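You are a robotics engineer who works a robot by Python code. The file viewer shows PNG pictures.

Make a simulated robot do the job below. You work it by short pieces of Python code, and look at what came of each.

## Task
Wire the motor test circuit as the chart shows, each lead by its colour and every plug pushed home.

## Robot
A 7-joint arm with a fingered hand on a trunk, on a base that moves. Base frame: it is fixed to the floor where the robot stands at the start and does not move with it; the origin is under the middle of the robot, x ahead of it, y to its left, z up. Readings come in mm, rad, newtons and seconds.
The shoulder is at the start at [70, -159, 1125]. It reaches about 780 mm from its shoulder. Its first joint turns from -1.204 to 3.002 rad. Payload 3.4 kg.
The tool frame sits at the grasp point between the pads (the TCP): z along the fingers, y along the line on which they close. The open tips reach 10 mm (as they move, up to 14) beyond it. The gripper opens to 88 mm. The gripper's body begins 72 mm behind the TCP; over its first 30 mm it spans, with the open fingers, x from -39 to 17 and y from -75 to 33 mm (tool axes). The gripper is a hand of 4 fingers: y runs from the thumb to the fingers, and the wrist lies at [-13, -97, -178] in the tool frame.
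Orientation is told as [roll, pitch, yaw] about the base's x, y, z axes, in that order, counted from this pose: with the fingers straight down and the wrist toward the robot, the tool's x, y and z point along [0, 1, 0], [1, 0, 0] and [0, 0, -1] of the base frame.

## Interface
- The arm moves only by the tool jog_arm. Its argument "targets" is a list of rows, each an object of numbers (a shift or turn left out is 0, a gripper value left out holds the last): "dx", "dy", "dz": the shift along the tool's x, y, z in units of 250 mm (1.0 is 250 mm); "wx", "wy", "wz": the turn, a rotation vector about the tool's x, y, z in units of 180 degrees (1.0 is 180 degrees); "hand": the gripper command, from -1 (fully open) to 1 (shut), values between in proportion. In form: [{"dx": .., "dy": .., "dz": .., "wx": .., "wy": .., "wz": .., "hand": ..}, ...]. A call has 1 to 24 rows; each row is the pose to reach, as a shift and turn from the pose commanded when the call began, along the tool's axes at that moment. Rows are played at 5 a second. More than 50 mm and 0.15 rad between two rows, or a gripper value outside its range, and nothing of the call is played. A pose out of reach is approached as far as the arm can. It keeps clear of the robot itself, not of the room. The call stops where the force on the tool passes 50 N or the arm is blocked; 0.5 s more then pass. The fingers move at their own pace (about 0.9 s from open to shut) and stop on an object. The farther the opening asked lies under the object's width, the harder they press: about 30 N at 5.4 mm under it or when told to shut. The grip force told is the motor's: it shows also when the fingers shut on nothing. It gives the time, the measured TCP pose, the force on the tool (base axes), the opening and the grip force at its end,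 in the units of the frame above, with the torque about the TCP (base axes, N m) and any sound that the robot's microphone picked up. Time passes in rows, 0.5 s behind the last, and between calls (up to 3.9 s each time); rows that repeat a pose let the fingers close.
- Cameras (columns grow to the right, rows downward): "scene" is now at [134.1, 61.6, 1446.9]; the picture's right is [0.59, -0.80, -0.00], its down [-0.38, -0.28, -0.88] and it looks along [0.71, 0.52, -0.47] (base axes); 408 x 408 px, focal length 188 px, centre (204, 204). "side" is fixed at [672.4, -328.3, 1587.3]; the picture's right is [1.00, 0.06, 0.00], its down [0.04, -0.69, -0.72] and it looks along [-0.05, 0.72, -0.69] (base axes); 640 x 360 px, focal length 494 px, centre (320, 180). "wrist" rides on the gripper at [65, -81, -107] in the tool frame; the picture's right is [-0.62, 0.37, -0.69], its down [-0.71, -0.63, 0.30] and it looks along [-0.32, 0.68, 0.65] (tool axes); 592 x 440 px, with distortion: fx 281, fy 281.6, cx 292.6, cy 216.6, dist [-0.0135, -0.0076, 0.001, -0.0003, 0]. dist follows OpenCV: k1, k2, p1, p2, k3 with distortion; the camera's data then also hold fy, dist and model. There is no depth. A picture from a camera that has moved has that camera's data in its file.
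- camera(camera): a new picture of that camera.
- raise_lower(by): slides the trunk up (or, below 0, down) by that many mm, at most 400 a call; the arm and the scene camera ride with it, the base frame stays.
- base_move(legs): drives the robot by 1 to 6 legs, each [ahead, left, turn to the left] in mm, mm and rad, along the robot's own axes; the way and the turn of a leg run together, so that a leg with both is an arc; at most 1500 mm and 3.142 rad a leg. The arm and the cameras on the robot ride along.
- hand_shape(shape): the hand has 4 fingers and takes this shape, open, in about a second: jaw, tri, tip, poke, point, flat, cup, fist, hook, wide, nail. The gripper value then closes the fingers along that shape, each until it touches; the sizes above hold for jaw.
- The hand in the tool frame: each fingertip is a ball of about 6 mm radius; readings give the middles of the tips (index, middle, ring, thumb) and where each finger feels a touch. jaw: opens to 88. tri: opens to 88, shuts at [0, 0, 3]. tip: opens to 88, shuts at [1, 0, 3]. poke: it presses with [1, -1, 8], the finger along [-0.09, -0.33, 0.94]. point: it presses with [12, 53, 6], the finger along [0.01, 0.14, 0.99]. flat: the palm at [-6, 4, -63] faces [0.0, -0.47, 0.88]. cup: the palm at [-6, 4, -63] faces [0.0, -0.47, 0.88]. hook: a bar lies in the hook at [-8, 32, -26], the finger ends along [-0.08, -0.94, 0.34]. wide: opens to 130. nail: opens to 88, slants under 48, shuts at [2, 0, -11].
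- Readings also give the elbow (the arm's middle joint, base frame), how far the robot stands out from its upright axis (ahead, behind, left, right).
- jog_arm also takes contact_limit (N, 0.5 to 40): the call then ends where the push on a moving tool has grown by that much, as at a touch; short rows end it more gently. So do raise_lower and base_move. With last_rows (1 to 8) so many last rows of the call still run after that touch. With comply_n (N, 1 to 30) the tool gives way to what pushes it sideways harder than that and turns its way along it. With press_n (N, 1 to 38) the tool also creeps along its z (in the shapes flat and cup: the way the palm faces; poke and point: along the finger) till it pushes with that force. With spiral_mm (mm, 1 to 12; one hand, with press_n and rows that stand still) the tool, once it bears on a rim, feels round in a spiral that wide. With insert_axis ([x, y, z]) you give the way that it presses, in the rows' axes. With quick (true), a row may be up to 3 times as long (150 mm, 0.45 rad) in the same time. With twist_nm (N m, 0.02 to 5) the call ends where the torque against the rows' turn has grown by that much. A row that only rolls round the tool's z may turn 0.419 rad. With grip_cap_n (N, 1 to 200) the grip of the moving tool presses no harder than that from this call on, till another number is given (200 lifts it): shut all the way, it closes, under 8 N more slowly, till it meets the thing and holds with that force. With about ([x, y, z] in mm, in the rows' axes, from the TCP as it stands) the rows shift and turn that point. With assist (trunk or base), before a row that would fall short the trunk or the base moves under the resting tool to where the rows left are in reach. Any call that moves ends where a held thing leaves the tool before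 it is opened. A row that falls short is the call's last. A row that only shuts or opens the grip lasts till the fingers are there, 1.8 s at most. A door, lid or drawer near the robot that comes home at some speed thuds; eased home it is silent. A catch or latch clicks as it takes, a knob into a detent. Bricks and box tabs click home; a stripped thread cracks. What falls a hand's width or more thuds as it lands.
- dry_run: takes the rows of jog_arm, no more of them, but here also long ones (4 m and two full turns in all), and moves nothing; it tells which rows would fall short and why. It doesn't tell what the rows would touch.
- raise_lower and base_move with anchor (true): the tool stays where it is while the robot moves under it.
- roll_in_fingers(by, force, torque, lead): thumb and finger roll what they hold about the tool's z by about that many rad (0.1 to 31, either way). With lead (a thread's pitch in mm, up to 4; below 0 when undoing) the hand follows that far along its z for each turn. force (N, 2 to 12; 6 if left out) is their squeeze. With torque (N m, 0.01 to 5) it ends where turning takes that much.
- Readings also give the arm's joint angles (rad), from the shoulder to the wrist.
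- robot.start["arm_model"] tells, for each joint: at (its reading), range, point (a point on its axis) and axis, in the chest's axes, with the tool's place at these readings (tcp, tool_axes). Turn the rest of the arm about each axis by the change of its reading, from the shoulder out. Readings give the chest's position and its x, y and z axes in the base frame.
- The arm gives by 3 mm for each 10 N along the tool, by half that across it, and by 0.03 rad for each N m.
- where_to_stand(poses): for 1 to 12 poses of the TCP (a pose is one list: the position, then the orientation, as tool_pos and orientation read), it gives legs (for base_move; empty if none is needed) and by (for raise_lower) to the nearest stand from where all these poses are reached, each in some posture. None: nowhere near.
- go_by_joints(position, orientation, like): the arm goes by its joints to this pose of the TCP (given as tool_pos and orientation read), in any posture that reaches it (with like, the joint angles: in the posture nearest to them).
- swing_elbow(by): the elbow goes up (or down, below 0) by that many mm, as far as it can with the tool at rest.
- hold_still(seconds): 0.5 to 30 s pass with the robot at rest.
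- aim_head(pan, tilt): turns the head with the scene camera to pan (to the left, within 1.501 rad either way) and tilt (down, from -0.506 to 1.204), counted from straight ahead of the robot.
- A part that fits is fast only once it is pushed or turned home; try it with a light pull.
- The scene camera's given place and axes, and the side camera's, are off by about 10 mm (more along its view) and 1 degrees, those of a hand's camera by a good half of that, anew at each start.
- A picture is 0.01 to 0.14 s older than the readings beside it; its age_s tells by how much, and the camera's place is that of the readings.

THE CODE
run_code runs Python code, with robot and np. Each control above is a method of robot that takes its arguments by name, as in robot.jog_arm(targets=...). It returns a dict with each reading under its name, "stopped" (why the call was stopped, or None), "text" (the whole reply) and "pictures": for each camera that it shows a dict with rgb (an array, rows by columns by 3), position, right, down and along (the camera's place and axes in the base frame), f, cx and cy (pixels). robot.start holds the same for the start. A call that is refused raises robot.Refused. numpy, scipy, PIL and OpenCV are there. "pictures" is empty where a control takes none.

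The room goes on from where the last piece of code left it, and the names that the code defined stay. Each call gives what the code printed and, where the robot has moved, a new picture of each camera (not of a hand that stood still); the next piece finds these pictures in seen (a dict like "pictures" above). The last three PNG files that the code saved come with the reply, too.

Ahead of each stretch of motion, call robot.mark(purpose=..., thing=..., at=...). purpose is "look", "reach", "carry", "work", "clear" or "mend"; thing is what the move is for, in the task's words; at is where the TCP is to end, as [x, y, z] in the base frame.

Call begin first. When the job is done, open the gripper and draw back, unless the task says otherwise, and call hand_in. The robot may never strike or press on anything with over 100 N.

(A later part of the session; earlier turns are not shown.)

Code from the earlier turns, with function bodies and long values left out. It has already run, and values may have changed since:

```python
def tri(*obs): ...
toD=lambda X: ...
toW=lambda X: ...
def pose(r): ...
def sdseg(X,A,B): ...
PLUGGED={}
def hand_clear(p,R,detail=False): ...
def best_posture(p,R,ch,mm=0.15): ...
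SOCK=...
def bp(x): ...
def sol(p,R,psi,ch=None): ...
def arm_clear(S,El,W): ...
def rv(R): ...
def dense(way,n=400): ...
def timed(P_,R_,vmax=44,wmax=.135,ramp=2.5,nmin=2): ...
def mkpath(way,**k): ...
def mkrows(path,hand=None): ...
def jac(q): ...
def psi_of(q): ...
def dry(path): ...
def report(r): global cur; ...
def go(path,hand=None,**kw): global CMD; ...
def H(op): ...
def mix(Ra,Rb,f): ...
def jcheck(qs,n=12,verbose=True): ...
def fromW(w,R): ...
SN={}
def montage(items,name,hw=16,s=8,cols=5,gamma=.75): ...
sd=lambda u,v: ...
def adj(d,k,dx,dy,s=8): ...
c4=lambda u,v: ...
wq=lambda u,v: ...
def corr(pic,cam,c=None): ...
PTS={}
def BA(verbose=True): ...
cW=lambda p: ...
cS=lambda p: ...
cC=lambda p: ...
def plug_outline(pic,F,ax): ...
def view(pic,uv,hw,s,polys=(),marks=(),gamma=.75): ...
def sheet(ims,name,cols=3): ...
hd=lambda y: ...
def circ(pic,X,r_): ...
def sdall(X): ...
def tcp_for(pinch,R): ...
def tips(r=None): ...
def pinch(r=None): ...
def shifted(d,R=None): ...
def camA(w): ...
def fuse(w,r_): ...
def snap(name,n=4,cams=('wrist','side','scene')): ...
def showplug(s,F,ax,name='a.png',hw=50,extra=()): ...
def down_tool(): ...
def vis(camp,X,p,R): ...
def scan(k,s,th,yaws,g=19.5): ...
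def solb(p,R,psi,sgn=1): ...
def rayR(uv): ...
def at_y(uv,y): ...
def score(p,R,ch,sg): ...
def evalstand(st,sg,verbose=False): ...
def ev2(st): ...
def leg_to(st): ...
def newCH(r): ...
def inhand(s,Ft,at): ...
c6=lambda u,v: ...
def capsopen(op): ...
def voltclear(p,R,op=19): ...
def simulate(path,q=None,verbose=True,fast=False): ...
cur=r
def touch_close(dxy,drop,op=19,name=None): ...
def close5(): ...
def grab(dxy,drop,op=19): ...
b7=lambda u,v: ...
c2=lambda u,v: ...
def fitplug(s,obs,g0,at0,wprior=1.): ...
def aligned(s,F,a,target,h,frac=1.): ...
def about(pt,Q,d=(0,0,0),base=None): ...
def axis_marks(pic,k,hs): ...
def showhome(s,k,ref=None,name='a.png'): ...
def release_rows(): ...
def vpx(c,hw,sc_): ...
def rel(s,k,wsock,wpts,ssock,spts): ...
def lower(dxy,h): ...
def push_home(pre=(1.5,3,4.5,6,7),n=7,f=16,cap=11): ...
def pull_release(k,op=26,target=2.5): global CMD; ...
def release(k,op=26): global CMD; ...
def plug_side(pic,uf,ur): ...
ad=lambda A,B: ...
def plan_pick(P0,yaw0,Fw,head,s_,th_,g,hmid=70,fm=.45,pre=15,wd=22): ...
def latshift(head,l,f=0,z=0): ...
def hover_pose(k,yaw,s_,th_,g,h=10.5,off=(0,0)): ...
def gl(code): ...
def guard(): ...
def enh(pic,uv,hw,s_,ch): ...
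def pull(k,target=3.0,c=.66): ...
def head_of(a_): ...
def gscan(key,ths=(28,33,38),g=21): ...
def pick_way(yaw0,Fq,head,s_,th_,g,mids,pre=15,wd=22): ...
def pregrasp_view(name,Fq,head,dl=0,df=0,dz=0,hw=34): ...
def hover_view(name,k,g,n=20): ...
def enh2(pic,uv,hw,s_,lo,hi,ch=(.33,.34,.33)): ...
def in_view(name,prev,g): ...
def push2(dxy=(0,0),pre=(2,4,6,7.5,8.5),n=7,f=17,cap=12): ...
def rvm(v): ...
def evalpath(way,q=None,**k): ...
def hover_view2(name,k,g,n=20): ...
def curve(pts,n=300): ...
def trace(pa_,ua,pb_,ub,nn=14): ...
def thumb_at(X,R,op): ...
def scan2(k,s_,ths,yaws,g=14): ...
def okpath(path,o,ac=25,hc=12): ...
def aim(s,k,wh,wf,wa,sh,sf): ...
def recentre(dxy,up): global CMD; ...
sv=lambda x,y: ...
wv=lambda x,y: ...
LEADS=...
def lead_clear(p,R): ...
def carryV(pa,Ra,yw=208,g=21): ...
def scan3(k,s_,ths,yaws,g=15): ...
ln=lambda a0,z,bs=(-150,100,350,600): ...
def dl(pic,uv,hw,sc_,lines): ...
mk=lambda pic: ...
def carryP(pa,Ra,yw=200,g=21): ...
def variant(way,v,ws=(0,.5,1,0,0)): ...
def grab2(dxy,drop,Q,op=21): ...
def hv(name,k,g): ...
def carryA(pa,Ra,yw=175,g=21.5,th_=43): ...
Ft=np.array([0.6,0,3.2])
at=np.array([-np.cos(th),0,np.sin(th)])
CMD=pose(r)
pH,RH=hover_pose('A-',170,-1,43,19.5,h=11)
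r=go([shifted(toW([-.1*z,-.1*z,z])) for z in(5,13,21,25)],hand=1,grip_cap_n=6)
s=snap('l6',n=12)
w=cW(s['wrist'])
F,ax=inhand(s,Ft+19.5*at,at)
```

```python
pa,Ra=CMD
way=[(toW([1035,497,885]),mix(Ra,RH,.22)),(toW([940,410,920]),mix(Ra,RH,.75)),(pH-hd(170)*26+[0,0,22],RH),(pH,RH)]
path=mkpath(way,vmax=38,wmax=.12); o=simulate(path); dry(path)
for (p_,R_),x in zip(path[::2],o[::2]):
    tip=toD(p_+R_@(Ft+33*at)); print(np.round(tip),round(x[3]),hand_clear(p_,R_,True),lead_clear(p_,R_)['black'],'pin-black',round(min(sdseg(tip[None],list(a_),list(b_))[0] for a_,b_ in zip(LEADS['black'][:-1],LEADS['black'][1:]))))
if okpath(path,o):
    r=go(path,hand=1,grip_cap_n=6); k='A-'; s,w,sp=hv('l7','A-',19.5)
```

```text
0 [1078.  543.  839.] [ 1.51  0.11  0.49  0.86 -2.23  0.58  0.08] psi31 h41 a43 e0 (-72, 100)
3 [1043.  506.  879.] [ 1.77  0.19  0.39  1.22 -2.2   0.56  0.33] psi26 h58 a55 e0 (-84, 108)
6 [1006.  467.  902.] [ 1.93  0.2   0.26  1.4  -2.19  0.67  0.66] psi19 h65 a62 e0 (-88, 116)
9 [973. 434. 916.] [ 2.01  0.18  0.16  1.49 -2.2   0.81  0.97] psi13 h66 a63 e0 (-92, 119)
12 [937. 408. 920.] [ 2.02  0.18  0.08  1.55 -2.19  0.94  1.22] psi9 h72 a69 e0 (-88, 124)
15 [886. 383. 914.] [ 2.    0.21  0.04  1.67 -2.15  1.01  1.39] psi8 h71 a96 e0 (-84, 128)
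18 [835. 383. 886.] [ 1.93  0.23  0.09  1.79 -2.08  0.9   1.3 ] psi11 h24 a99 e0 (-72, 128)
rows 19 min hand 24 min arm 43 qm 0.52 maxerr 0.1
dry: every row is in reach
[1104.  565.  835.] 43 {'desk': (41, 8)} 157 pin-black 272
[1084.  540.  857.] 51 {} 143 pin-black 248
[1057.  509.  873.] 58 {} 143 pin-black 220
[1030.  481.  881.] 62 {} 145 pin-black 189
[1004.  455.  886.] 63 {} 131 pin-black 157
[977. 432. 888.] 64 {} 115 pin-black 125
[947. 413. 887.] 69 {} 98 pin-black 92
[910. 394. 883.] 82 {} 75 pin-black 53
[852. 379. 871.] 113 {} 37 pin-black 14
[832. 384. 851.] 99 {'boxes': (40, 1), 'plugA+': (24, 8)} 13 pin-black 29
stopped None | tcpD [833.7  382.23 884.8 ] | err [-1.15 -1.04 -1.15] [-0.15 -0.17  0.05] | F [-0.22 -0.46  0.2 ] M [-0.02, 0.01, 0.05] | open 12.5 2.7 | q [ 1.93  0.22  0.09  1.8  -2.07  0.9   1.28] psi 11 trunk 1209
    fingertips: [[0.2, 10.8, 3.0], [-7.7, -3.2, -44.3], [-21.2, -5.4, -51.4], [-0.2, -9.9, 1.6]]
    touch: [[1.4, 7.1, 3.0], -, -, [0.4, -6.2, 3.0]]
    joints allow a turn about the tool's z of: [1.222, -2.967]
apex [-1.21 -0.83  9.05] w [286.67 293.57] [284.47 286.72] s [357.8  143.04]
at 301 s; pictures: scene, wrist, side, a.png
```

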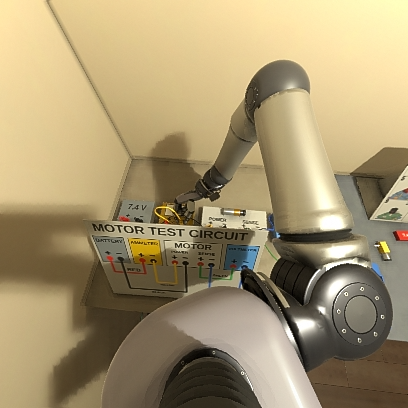

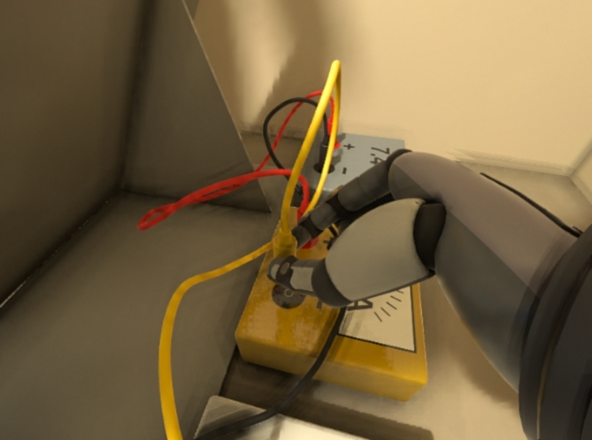

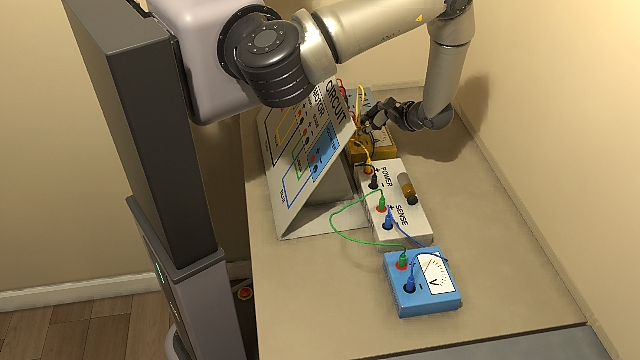

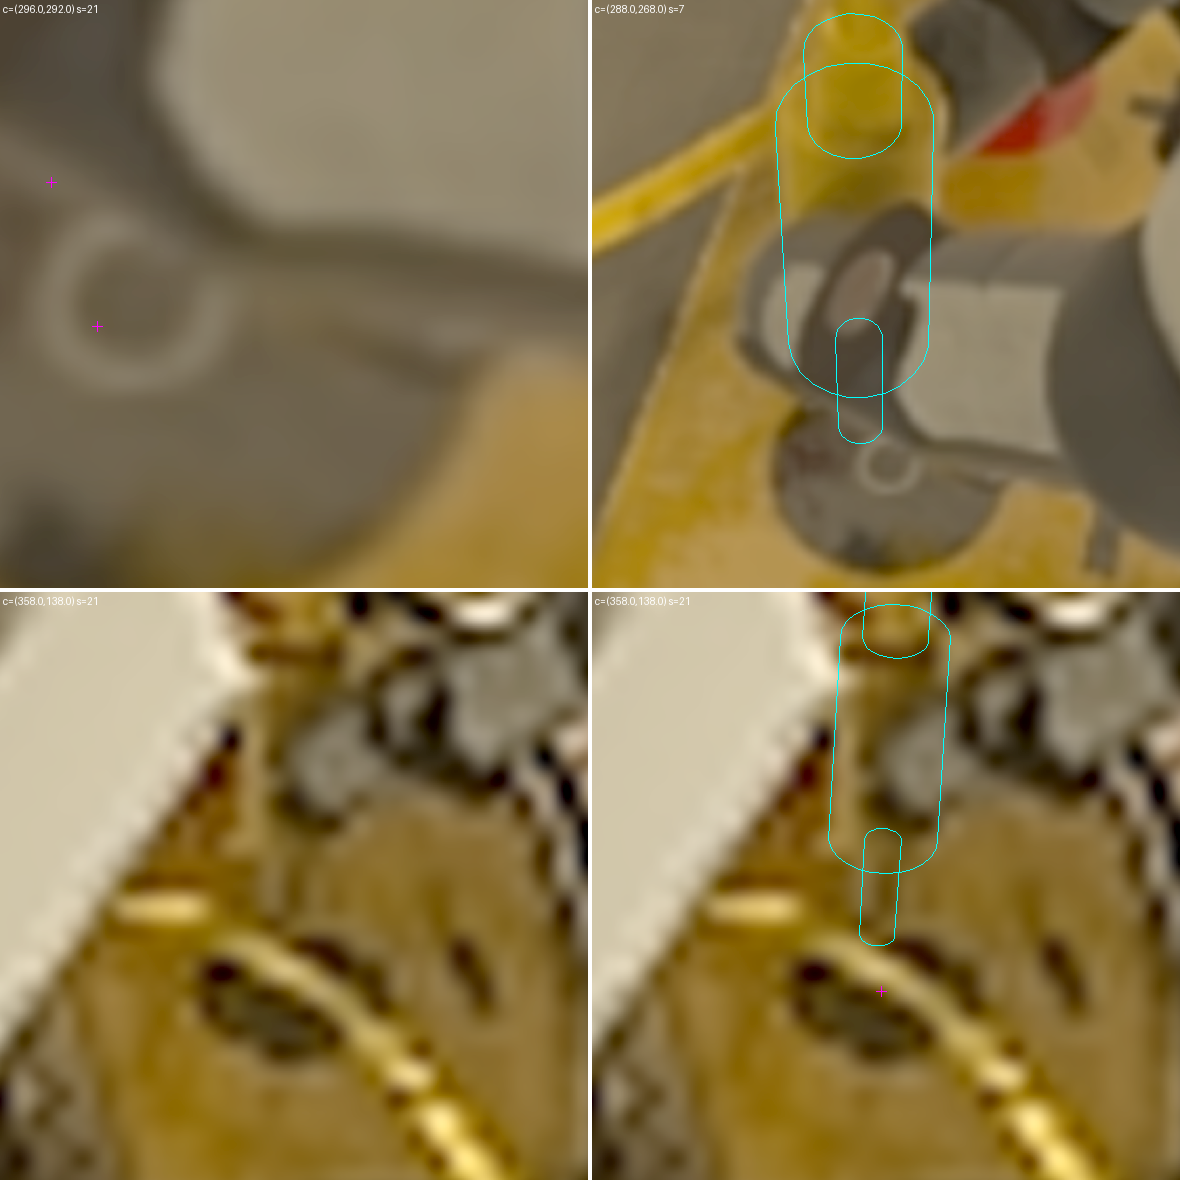

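```python
s=snap('l7',n=48,cams=('wrist','side')); w=cW(s['wrist']); sp=cS(s['side']); s0=cS(SN['l1']['side'])
sheet([view(sp,(358,135),14,14,gamma=.9),enh(sp,(358,137),9,21.7,[0,0,1]),enh(sp,(358,137),9,21.7,[1,0,-1]),view(s0,(358,137),9,21.7,gamma=.9),enh(w,(285,288),12,16.3,[.3,.4,.3]),enh(w,(285,288),12,16.3,[1,0,-1]),enh(w,(284,243),20,9.8,[.5,.5,0]),enh(w,(284,243),20,9.8,[0,0,1]),enh(cW(SN['l6']['wrist']),(284,243),20,9.8,[0,0,1])],'a.png',3)
```

```text
at 301 s; pictures: a.png
```

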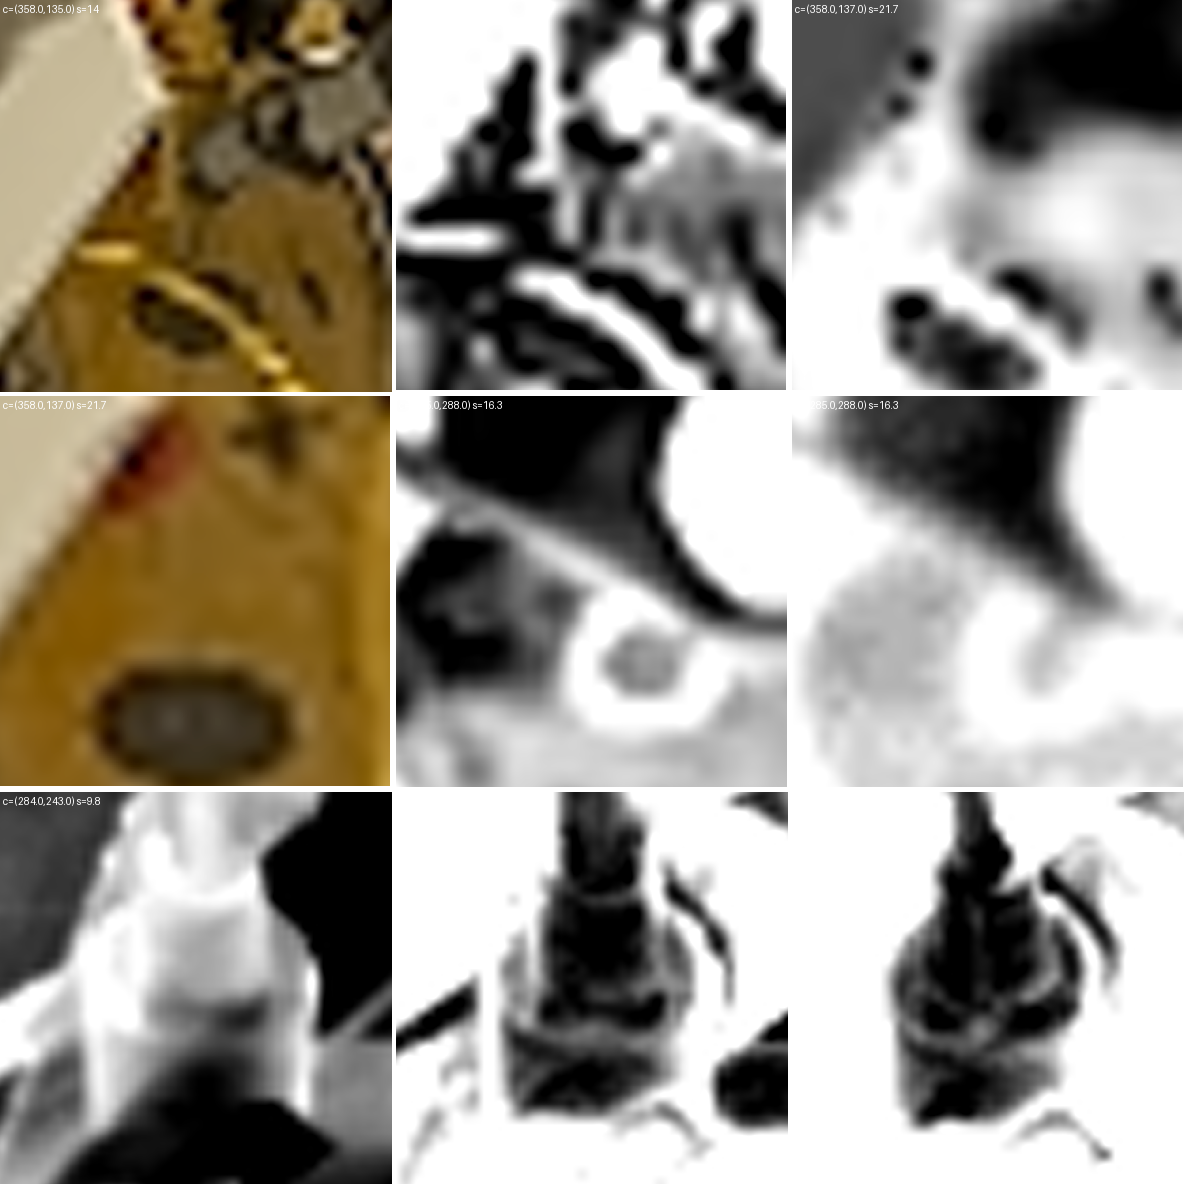

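```python
print(k, Ft, at)
rel(s,'A-',(288.4,292.4),[(284.3,243.5)],(358.0,143.0),[(358.3,126)])
```

```text
A- [0.6 0.  3.2] [-0.73  0.    0.68]
offsets [-1.73  1.17] [-0.2   0.04]
[-2.   -1.16 50.8 ] [0.63 0.63]
at 301 s; pictures: none, as the robot has not moved
```

```python
guard()
s,w,sp=hv('l8','A-',18.5)
```

```text
apex [-1.21 -0.83 10.05] w [286.67 293.57] [284.45 285.84] s [357.8  143.04]
at 301 s; pictures: a.png
```

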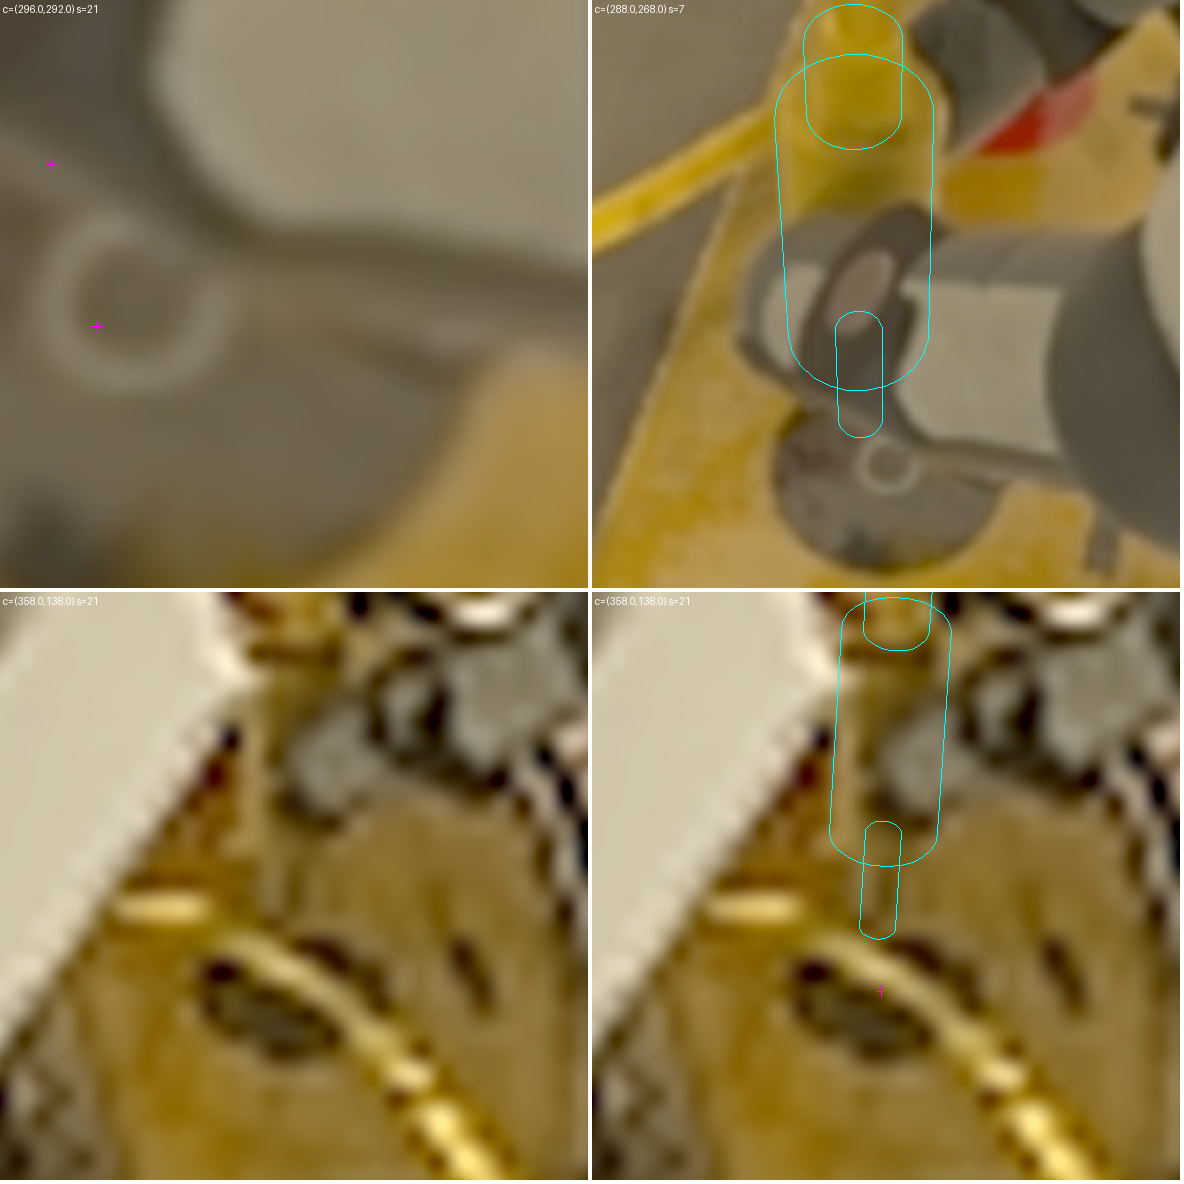

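```python
r=go([shifted(toW([1.2,.8,-3.5])),shifted(toW([1.8,1.1,-6.3]))],hand=1,contact_limit=3)
s,w,sp=hv('l9','A-',18.5)
```

```text
stopped None | tcpD [836.36 384.53 878.5 ] | err [-0.28  0.16 -1.15] [-0.01 -0.07 -0.01] | F [-0.04  0.63 -0.1 ] M [0.0, 0.01, -0.02] | open 12.5 3.2 | q [ 1.91  0.21  0.09  1.77 -2.07  0.91  1.29] psi 10 trunk 1209
    fingertips: [[0.2, 10.8, 3.0], [-7.7, -3.2, -44.3], [-21.2, -5.4, -51.4], [-0.2, -9.9, 1.6]]
    touch: [[1.8, 6.7, 2.9], -, -, [-0.2, -5.8, 2.7]]
    joints allow a turn about the tool's z of: [1.222, -2.967]
apex [1.31 0.19 3.57] w [282.44 288.81] [284.45 285.84] s [357.8  143.04]
at 302 s; pictures: scene, wrist, side, a.png
```

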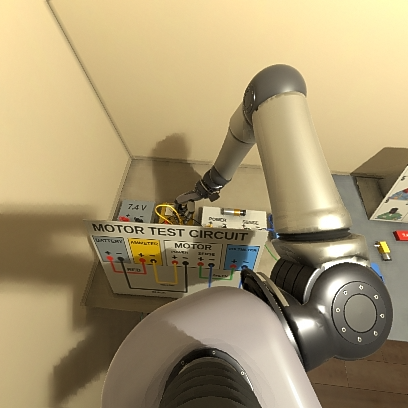

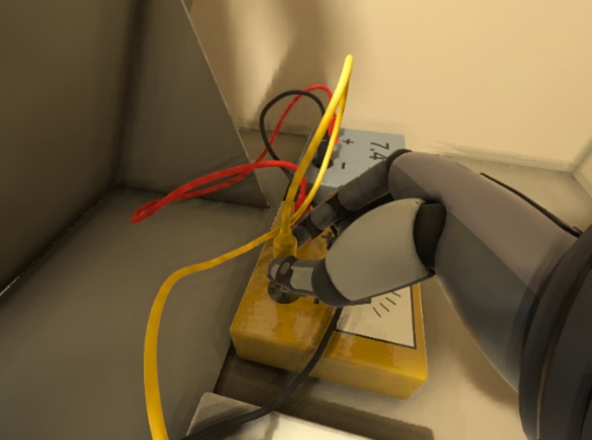

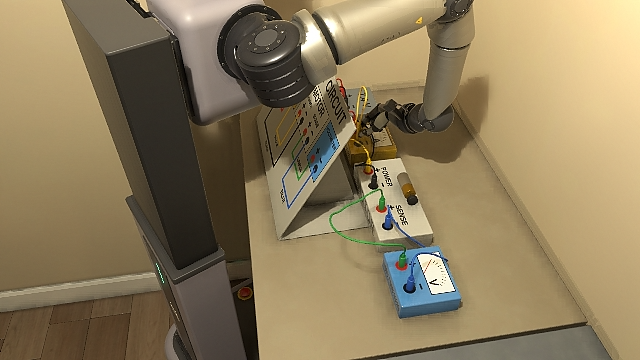

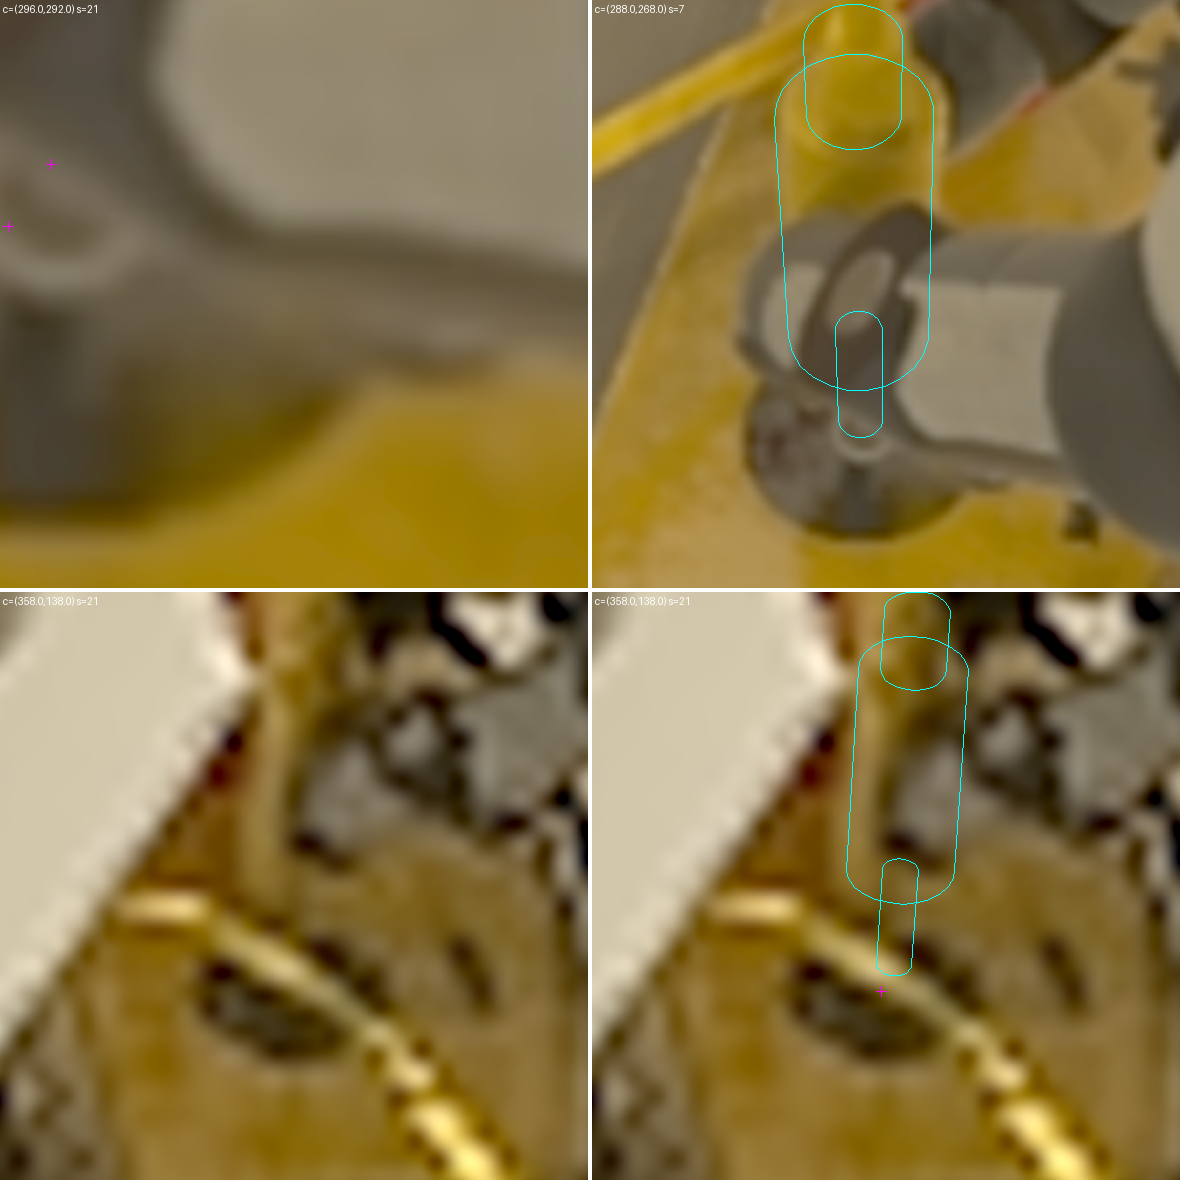

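```python
z0=pinch()[2]
r=go([shifted(toW([-.2,0,-z])) for z in (1.5,3,4.6,6.3,8,9.8,11.5)],hand=1,contact_limit=3)
print('went down',z0-pinch()[2])
s,w,sp=hv('l10','A-',18.5)
```

```text
stopped stopped in row 7: the force on the tool changed by as much as was asked; the commanded pose now lies on the row's line, as far along as the tool got | tcpD [836.44 382.44 869.7 ] | err [0. 0. 0.] [0. 0. 0.] | F [-0.03 -0.1   1.8 ] M [-0.04, -0.03, 0.01] | open 9.3 4.6 | q [ 1.88  0.23  0.1   1.75 -2.08  0.89  1.29] psi 11 trunk 1209
    fingertips: [[0.7, 9.8, 4.2], [-7.1, -3.2, -46.2], [-21.2, -4.8, -51.7], [-1.0, -10.4, 1.4]]
    touch: [[1.2, 5.6, 2.7], -, -, [-0.4, -6.1, 3.2]]
    joints allow a turn about the tool's z of: [1.222, -2.967]
    stopped in row 7: the force on the tool changed by as much as was asked; the commanded pose now lies on the row's line, as far along as the tool got
went down 9.256563934466499
apex [ 1.03 -0.73 -4.62] w [283.06 280.43] [284.45 285.84] s [357.8  143.04]
at 304 s; pictures: scene, wrist, side, a.png
```

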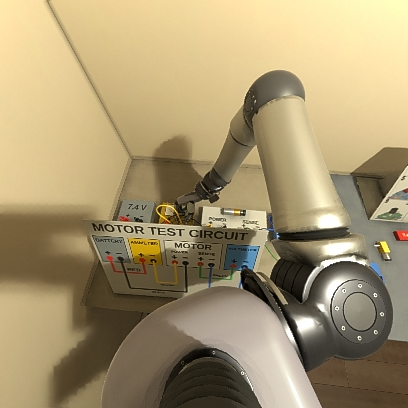

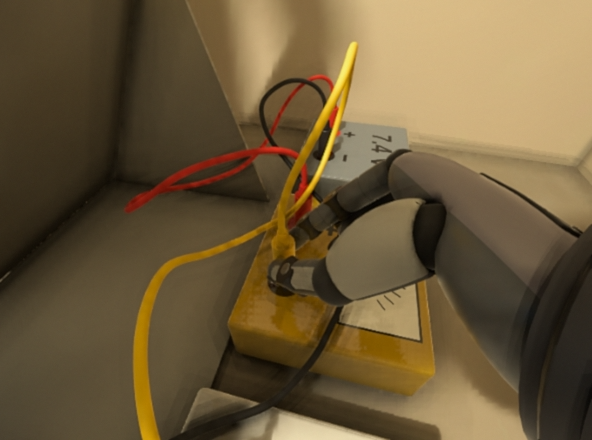

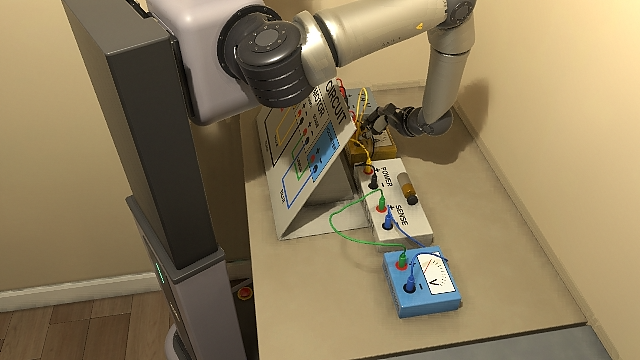

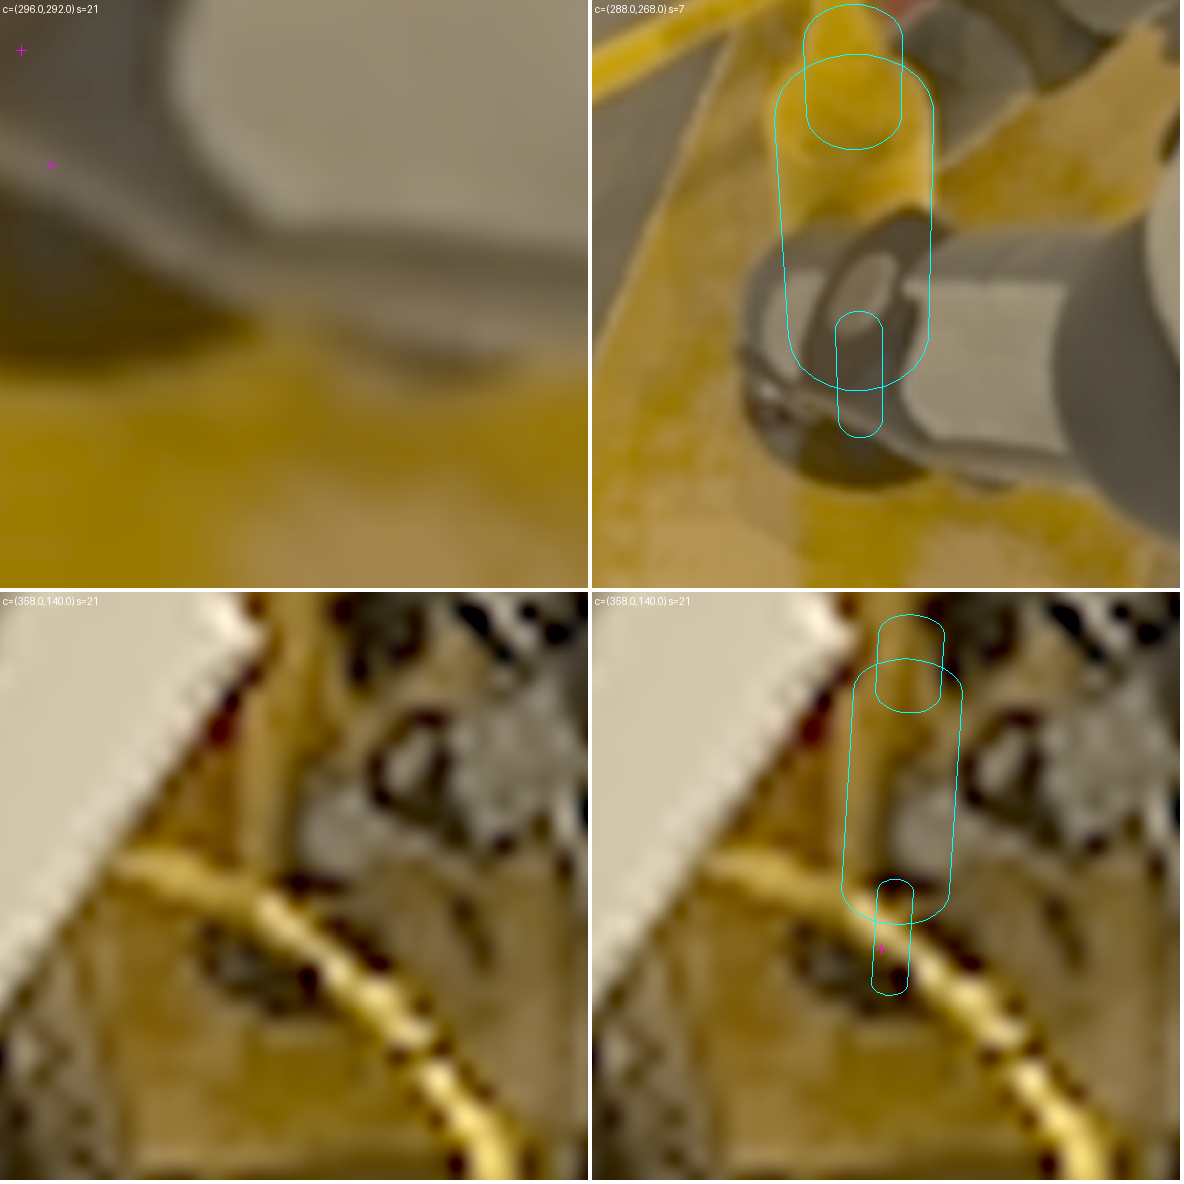

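```python
robot.mark(purpose='work',thing='yellow plug into A-, push home',at=[round(x) for x in CMD[0]+np.array([0,0,-8.])])
r=push2((-0.5,0),pre=(1.5,3,4.5,6,7.5,8.5),n=7,f=16,cap=11)
print(r['text'][-600:])
s=snap('l11',n=8); showhome(s,'A-',name='b.png'); print('pinch height',round(pinch(s['r'])[2]-PTS['A-'][2],1))
```

```text
stopped None | tcpD [837.48 384.44 856.6 ] | err [0. 0. 0.] [0. 0. 0.] | F [ 1.7  -0.24 14.2 ] M [0.02, 0.04, -0.01] | open 11.6 10.8 | q [ 1.83  0.22  0.11  1.7  -2.08  0.9   1.27] psi 11 trunk 1209
    mean force: [1.27, 0.19, 12.16]
    fingertips: [[1.3, 9.2, 2.0], [-7.2, -2.1, -49.0], [-21.4, -4.2, -54.4], [0.5, -9.9, 2.3]]
    touch: [[1.6, 5.7, 2.9], -, -, [0.6, -5.9, 2.1]]
    joints allow a turn about the tool's z of: [1.222, -2.967]
    heard: snap
pe: tip
fingertips: [[1.3, 9.2, 2.0], [-7.2, -2.1, -49.0], [-21.4, -4.2, -54.4], [0.5, -9.9, 2.3]]
touch: [[1.6, 5.7, 2.9], -, -, [0.6, -5.9, 2.1]]
joint angles: [1.827, 0.223, 0.108, 1.702, -2.075, 0.902, 1.274]
elbow: [821.5, 429.0, 1251.3]
joints allow a turn about the tool's z of: [1.222, -2.967]
trunk travel left (down, up): [-831.0, 9.0]
robot x, y, heading: [420.1, 384.2, 0.677]
stands out: [462.0, 251.0, 266.0, 276.0]
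chest position: [420.7, 384.1, 1208.1]
chest axes: [[0.7825, 0.6227, 0.0004], [-0.6227, 0.7825, 0.001], [0.0003, -0.001, 1.0]]
head pan, tilt: [-0.332, 1.119]
heard: snap
pinch height 14.7
at 307 s; pictures: scene, wrist, side, b.png
```

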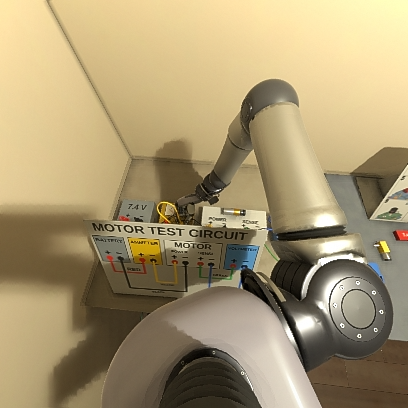

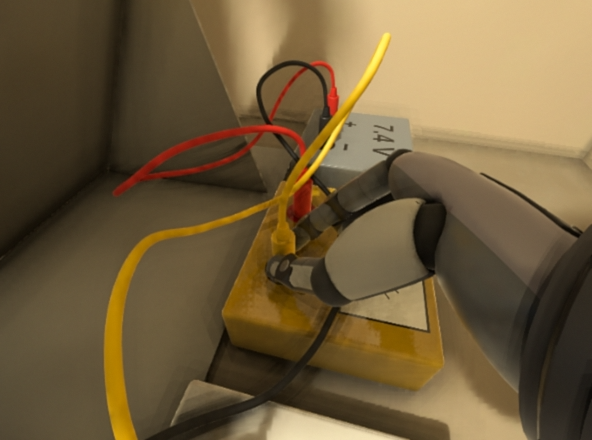

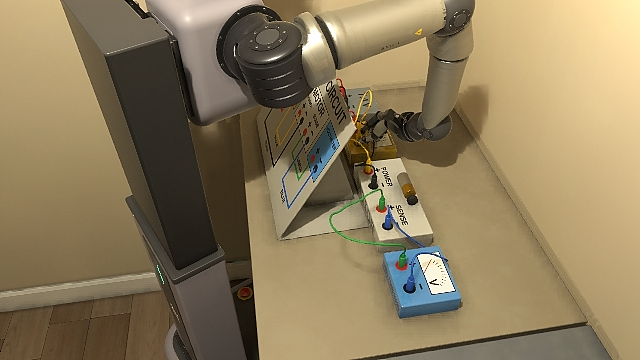

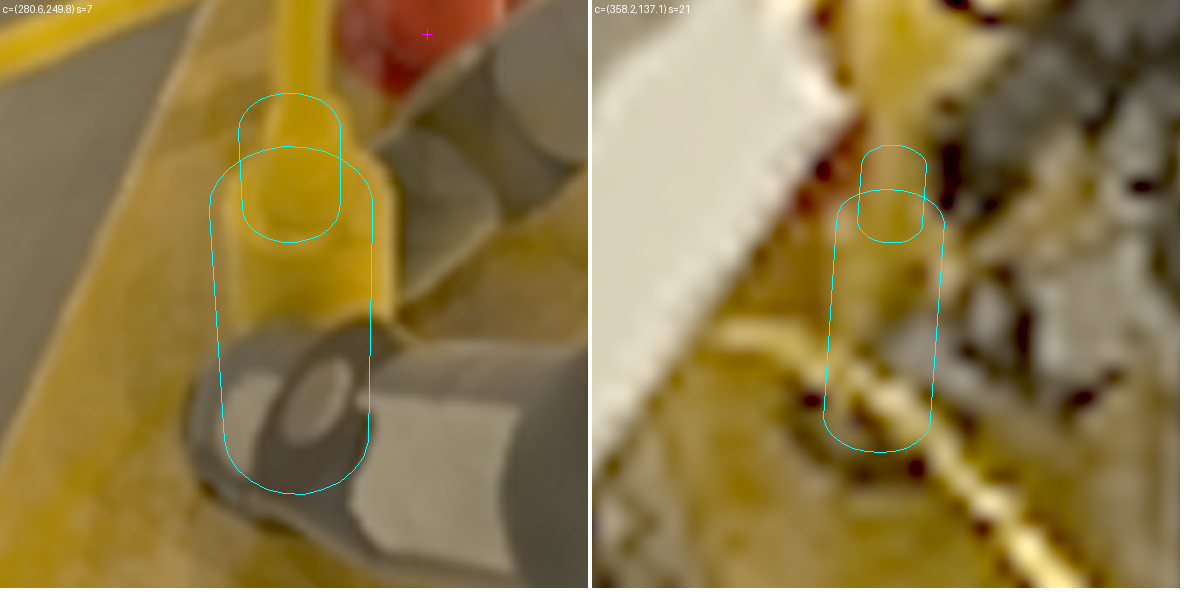

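```python
r=pull('A-',target=4,c=.70)
```

```text
stopped None | tcpD [835.63 384.1  862.  ] | err [-1.85 -0.34 -7.34] [-0.3  -0.06  0.11] | F [-0.18  0.88 -5.4 ] M [0.04, 0.0, -0.01] | open 10.1 7.3 | q [ 1.85  0.22  0.1   1.73 -2.07  0.9   1.27] psi 11 trunk 1209
    mean force: [-0.63, -0.08, -5.21]
    fingertips: [[0.8, 8.2, 3.1], [-7.2, -2.1, -49.0], [-21.4, -4.2, -54.4], [-4.3, -9.8, 2.7]]
    touch: [[0.4, 6.5, 2.8], -, -, [-4.0, -5.4, 2.7]]
    joints allow a turn about the tool's z of: [1.222, -2.967]
up 12.7 pinch height 18.5
at 308 s; pictures: scene, wrist, side, b.png
```

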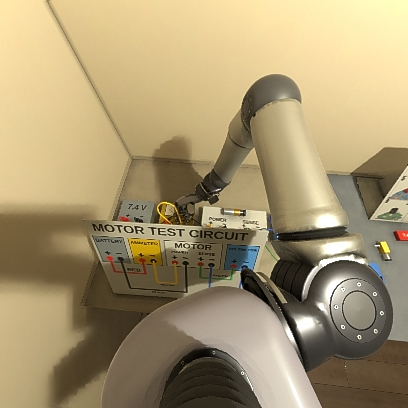

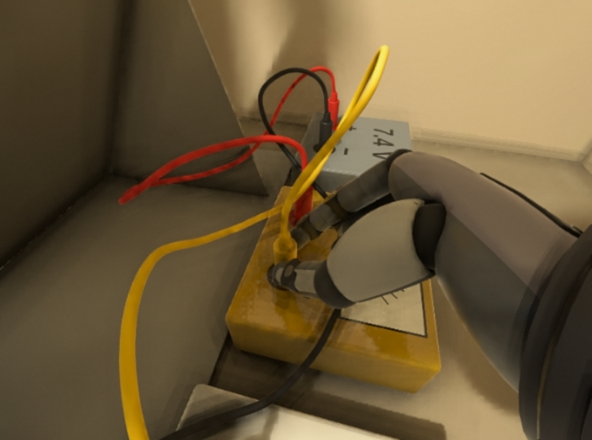

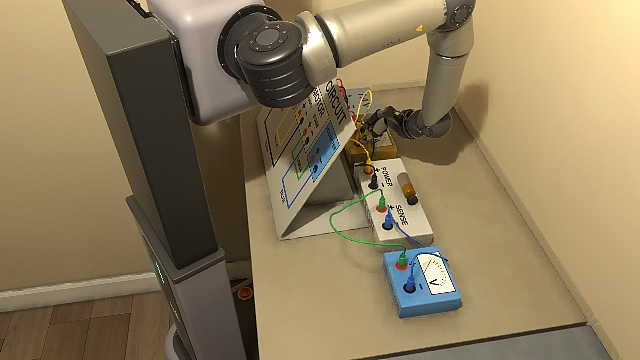

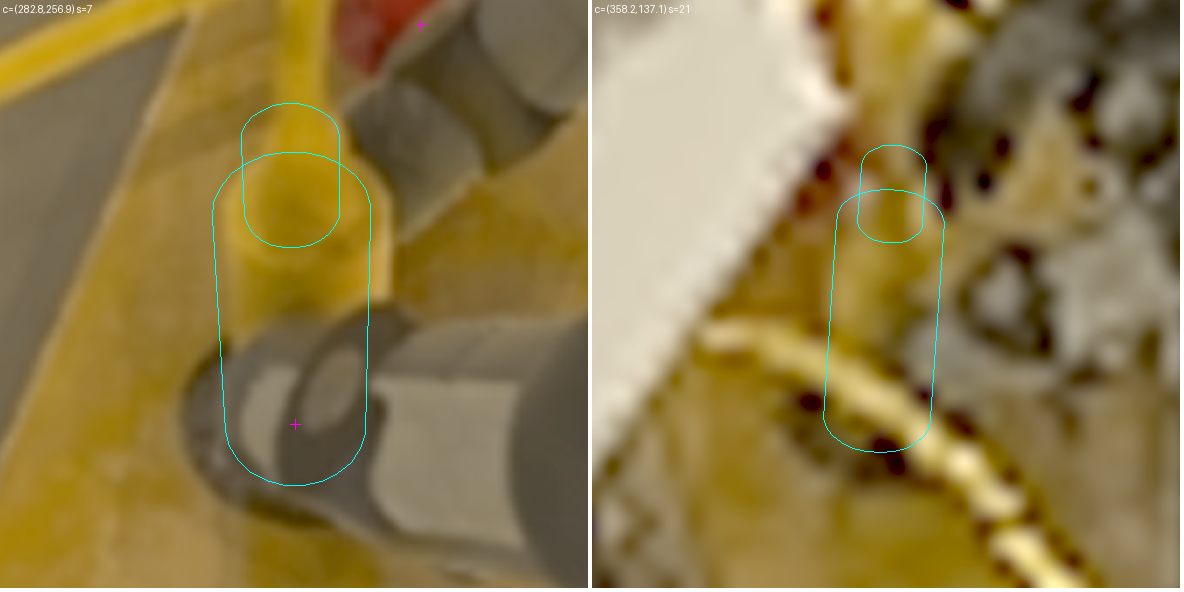

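```python
s=snap('l12',n=16); w=cW(s['wrist']); sp=cS(s['side']); sc=cC(s['scene'])
sheet([view(w,(320,150),120,2.5),view(sp,(365,120),42,7),view(sc,(180,212),30,10)],'a.png',3)
print(toD(tri((w,np.array([383,48.])),(sp,np.array([369.5,91.])))[0]),tri((w,np.array([383,48.])),(sp,np.array([369.5,91.])))[1])
```

```text
[866.01 428.42 952.38] [0.61 0.61]
at 308 s; pictures: a.png
```

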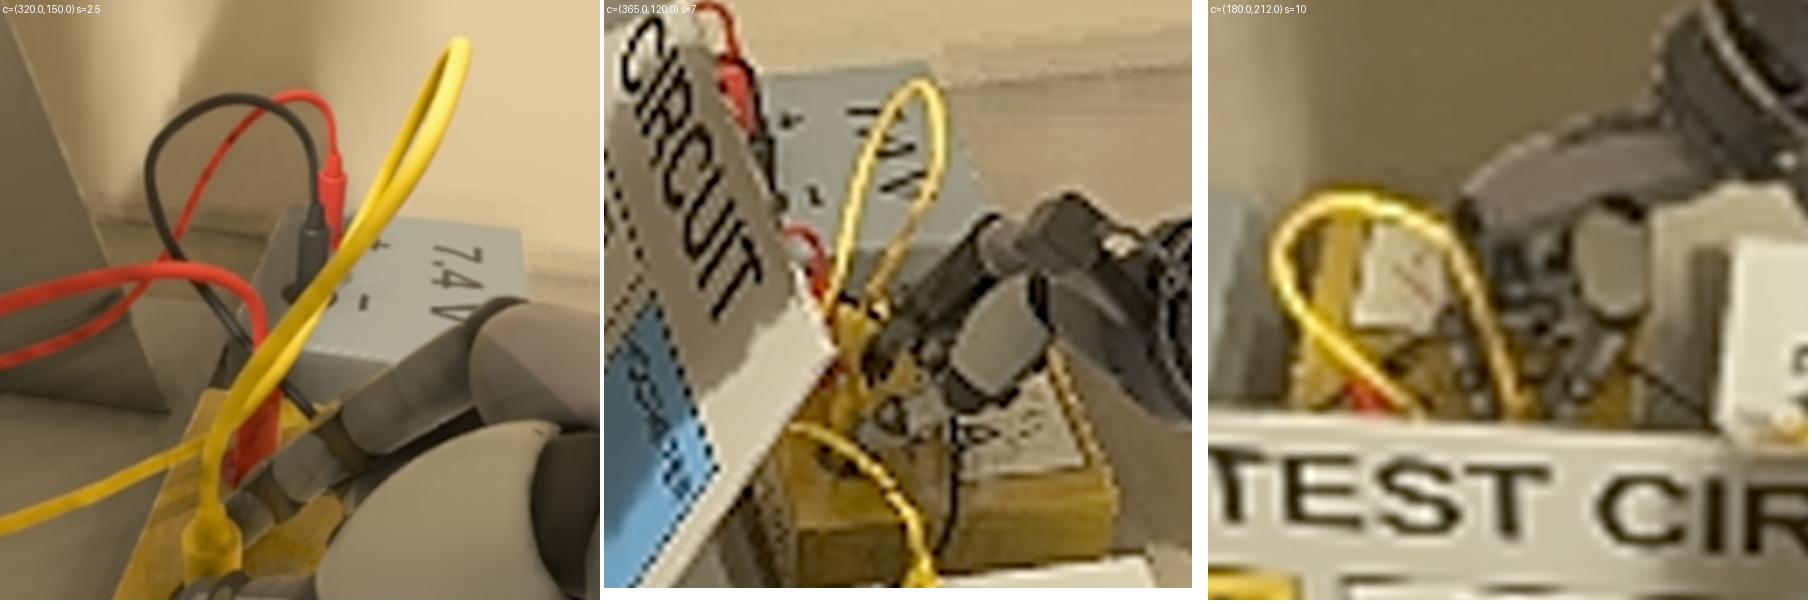

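```python
p0,Rr=pose(cur); print(toD(p0), LEADS.keys())
LEADS['yellow']=[np.array(x,float) for x in ([832,383,878],[838,387,905],[855,400,938],[866,428,952],[858,445,935],[835,425,900],[815,405,885])]
CMD_save=CMD
CMD=(p0+np.array([0,0,2.]),Rr)
hh=hd(-10)
way=[(p0+hh*22+[0,0,8],Rr),(p0+hh*55+[0,0,28],Rr),(p0+hh*95+toW([0,-8,0])+[0,0,85],Rr),(p0+hh*100+toW([0,-15,0])+[0,0,120],Rr)]
path=mkpath(way,vmax=26); o=simulate(path); dry(path)
for p_,R_ in path: print(np.round(toD(p_)),lead_clear(p_,R_),hand_clear(p_,R_,True))
CMD=CMD_save
```

```text
[835.63 384.1  862.  ] dict_keys(['blue', 'green', 'black', 'yellow'])
0 [840. 383. 865.] [ 1.86  0.22  0.09  1.72 -2.08  0.91  1.29] psi10 h19 a83 e0 (-68, 128)
2 [872. 378. 877.] [ 1.88  0.21  0.05  1.62 -2.13  1.    1.38] psi8 h31 a103 e0 (-76, 128)
4 [906. 370. 906.] [ 1.93  0.22  0.    1.55 -2.18  1.1   1.48] psi5 h67 a72 e0 (-84, 128)
6 [928. 360. 944.] [ 2.02  0.23 -0.04  1.53 -2.22  1.19  1.56] psi4 h52 a49 e0 (-92, 128)
8 [934. 353. 978.] [ 2.12  0.23 -0.08  1.57 -2.25  1.23  1.6 ] psi3 h46 a43 e0 (-96, 128)
9 [934. 352. 982.] [ 2.13  0.23 -0.08  1.57 -2.25  1.24  1.6 ] psi3 h46 a43 e0 (-96, 128)
rows 10 min hand 19 min arm 43 qm 0.61 maxerr 0.4
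dry: every row is in reach
[840. 383. 865.] {'blue': 170, 'green': 142, 'black': -3, 'yellow': 21} {'boxes': (19, 1), 'plugA+': (22, 8)}
[853. 381. 868.] {'blue': 178, 'green': 147, 'black': 5, 'yellow': 28} {'boxes': (22, 1), 'plugA+': (32, 8)}
[872. 378. 877.] {'blue': 191, 'green': 158, 'black': 26, 'yellow': 41} {'boxes': (31, 1)}
[890. 374. 890.] {'blue': 203, 'green': 174, 'black': 49, 'yellow': 51} {}
[906. 370. 906.] {'blue': 216, 'green': 188, 'black': 71, 'yellow': 59} {}
[919. 365. 924.] {'blue': 230, 'green': 196, 'black': 93, 'yellow': 69} {}
[928. 360. 944.] {'blue': 240, 'green': 203, 'black': 114, 'yellow': 81} {}
[933. 356. 964.] {'blue': 245, 'green': 210, 'black': 132, 'yellow': 91} {}
[934. 353. 978.] {'blue': 248, 'green': 214, 'black': 144, 'yellow': 98} {}
[934. 352. 982.] {'blue': 249, 'green': 215, 'black': 147, 'yellow': 100} {}
at 308 s; pictures: scene, wrist, side
```

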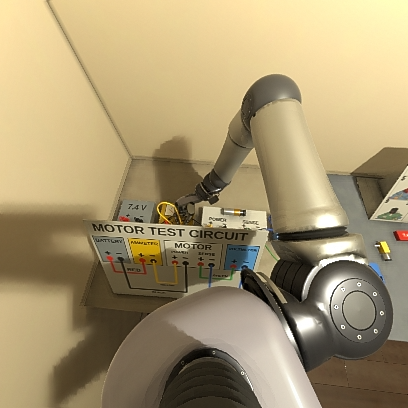

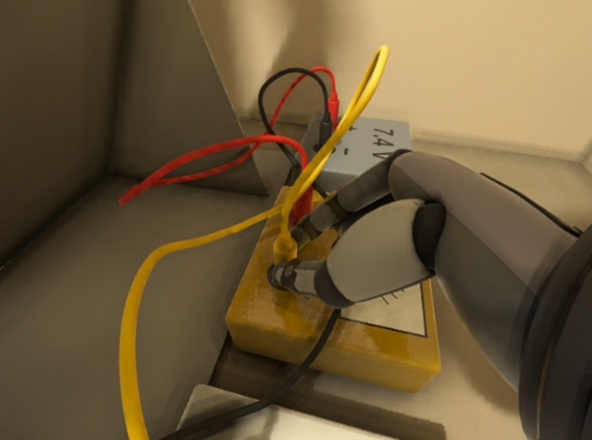

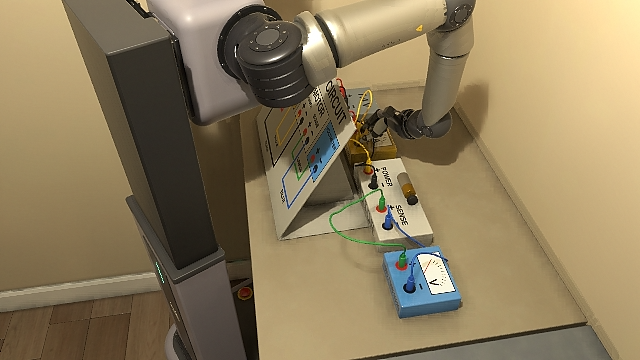

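```python
pend=p0+hh*88+toW([0,-15,0])+[0,0,115]
robot.mark(purpose='clear',thing='yellow plug in A-',at=[round(x) for x in pend])
r=go([shifted([0,0,-4.]),shifted([0,0,-5.5]),shifted([0,0,-5.5])],hand=H(24)); PLUGGED['A-']=SOCK['A-']
print(r['text'][:420])
if r['stopped'] is None and np.linalg.norm(r['wrist_force'])<3:
    Rr=CMD[1]
    way=[(p0+hh*22+[0,0,9],Rr),(p0+hh*55+[0,0,30],Rr),(p0+hh*84+toW([0,-8,0])+[0,0,80],Rr),(pend,Rr)]
    path=mkpath(way,vmax=26); n=len(path)
    hs=[H(24)]*3+list(np.linspace(H(24),-1,n-3+1)[1:])
    r=go(path,hand=hs)
s=snap('end',n=16)
```

```text
stopped None | tcpD [836.43 383.58 856.3 ] | err [-1.05 -0.86 -7.54] [-0.3  -0.06  0.11] | F [ 0.04 -0.63 -0.1 ] M [0.01, 0.02, -0.01] | open 23.7 0.0 | q [ 1.84  0.22  0.1   1.72 -2.07  0.9   1.27] psi 11 trunk 1209
    fingertips: [[0.2, 19.0, 3.0], [-6.9, -2.8, -41.9], [-20.5, -6.2, -48.9], [-1.0, -18.5, 1.4]]
    joints allow a turn about the tool's z of: [1.222, -2.967]
t: 309.4
tool_pos: [712.1, 582.8, 856.3]
orientation: [0.817, 0.002, 1.654]
wrist_force: [0.2, -0.6, -0.1]
moment: [0.01, 0.02, -0.01]
opening: 23.7
grip_force: 0.0
shape: tip
fingertips: [[0.2, 19.0, 3.0], [-6.9, -2.8, -41.9], [-20.5, -6.2, -48.9], [-1.0, -18.5, 1.4]]
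joint angles: [1.836, 0.218, 0.103, 1.716, -2.068, 0.897, 1.269]
elbow: [823.8, 429.4, 1251.6]
joints allow a turn about the tool's z of: [1.222, -2.9
stopped None | tcpD [919.11 352.75 971.4 ] | err [-3.18 -1.07 -5.6 ] [-0.3  -0.06  0.11] | F [1.09 0.23 0.4 ] M [0.02, 0.02, 0.04] | open 77.8 0.0 | q [ 2.13  0.22 -0.08  1.63 -2.22  1.2   1.55] psi 3 trunk 1209
    fingertips: [[-0.2, 48.1, 2.3], [-8.8, -3.1, -40.0], [-21.5, -5.8, -46.7], [-0.1, -49.8, 0.7]]
    joints allow a turn about the tool's z of: [1.047, -1.396]
at 312 s; pictures: scene, wrist, side
```

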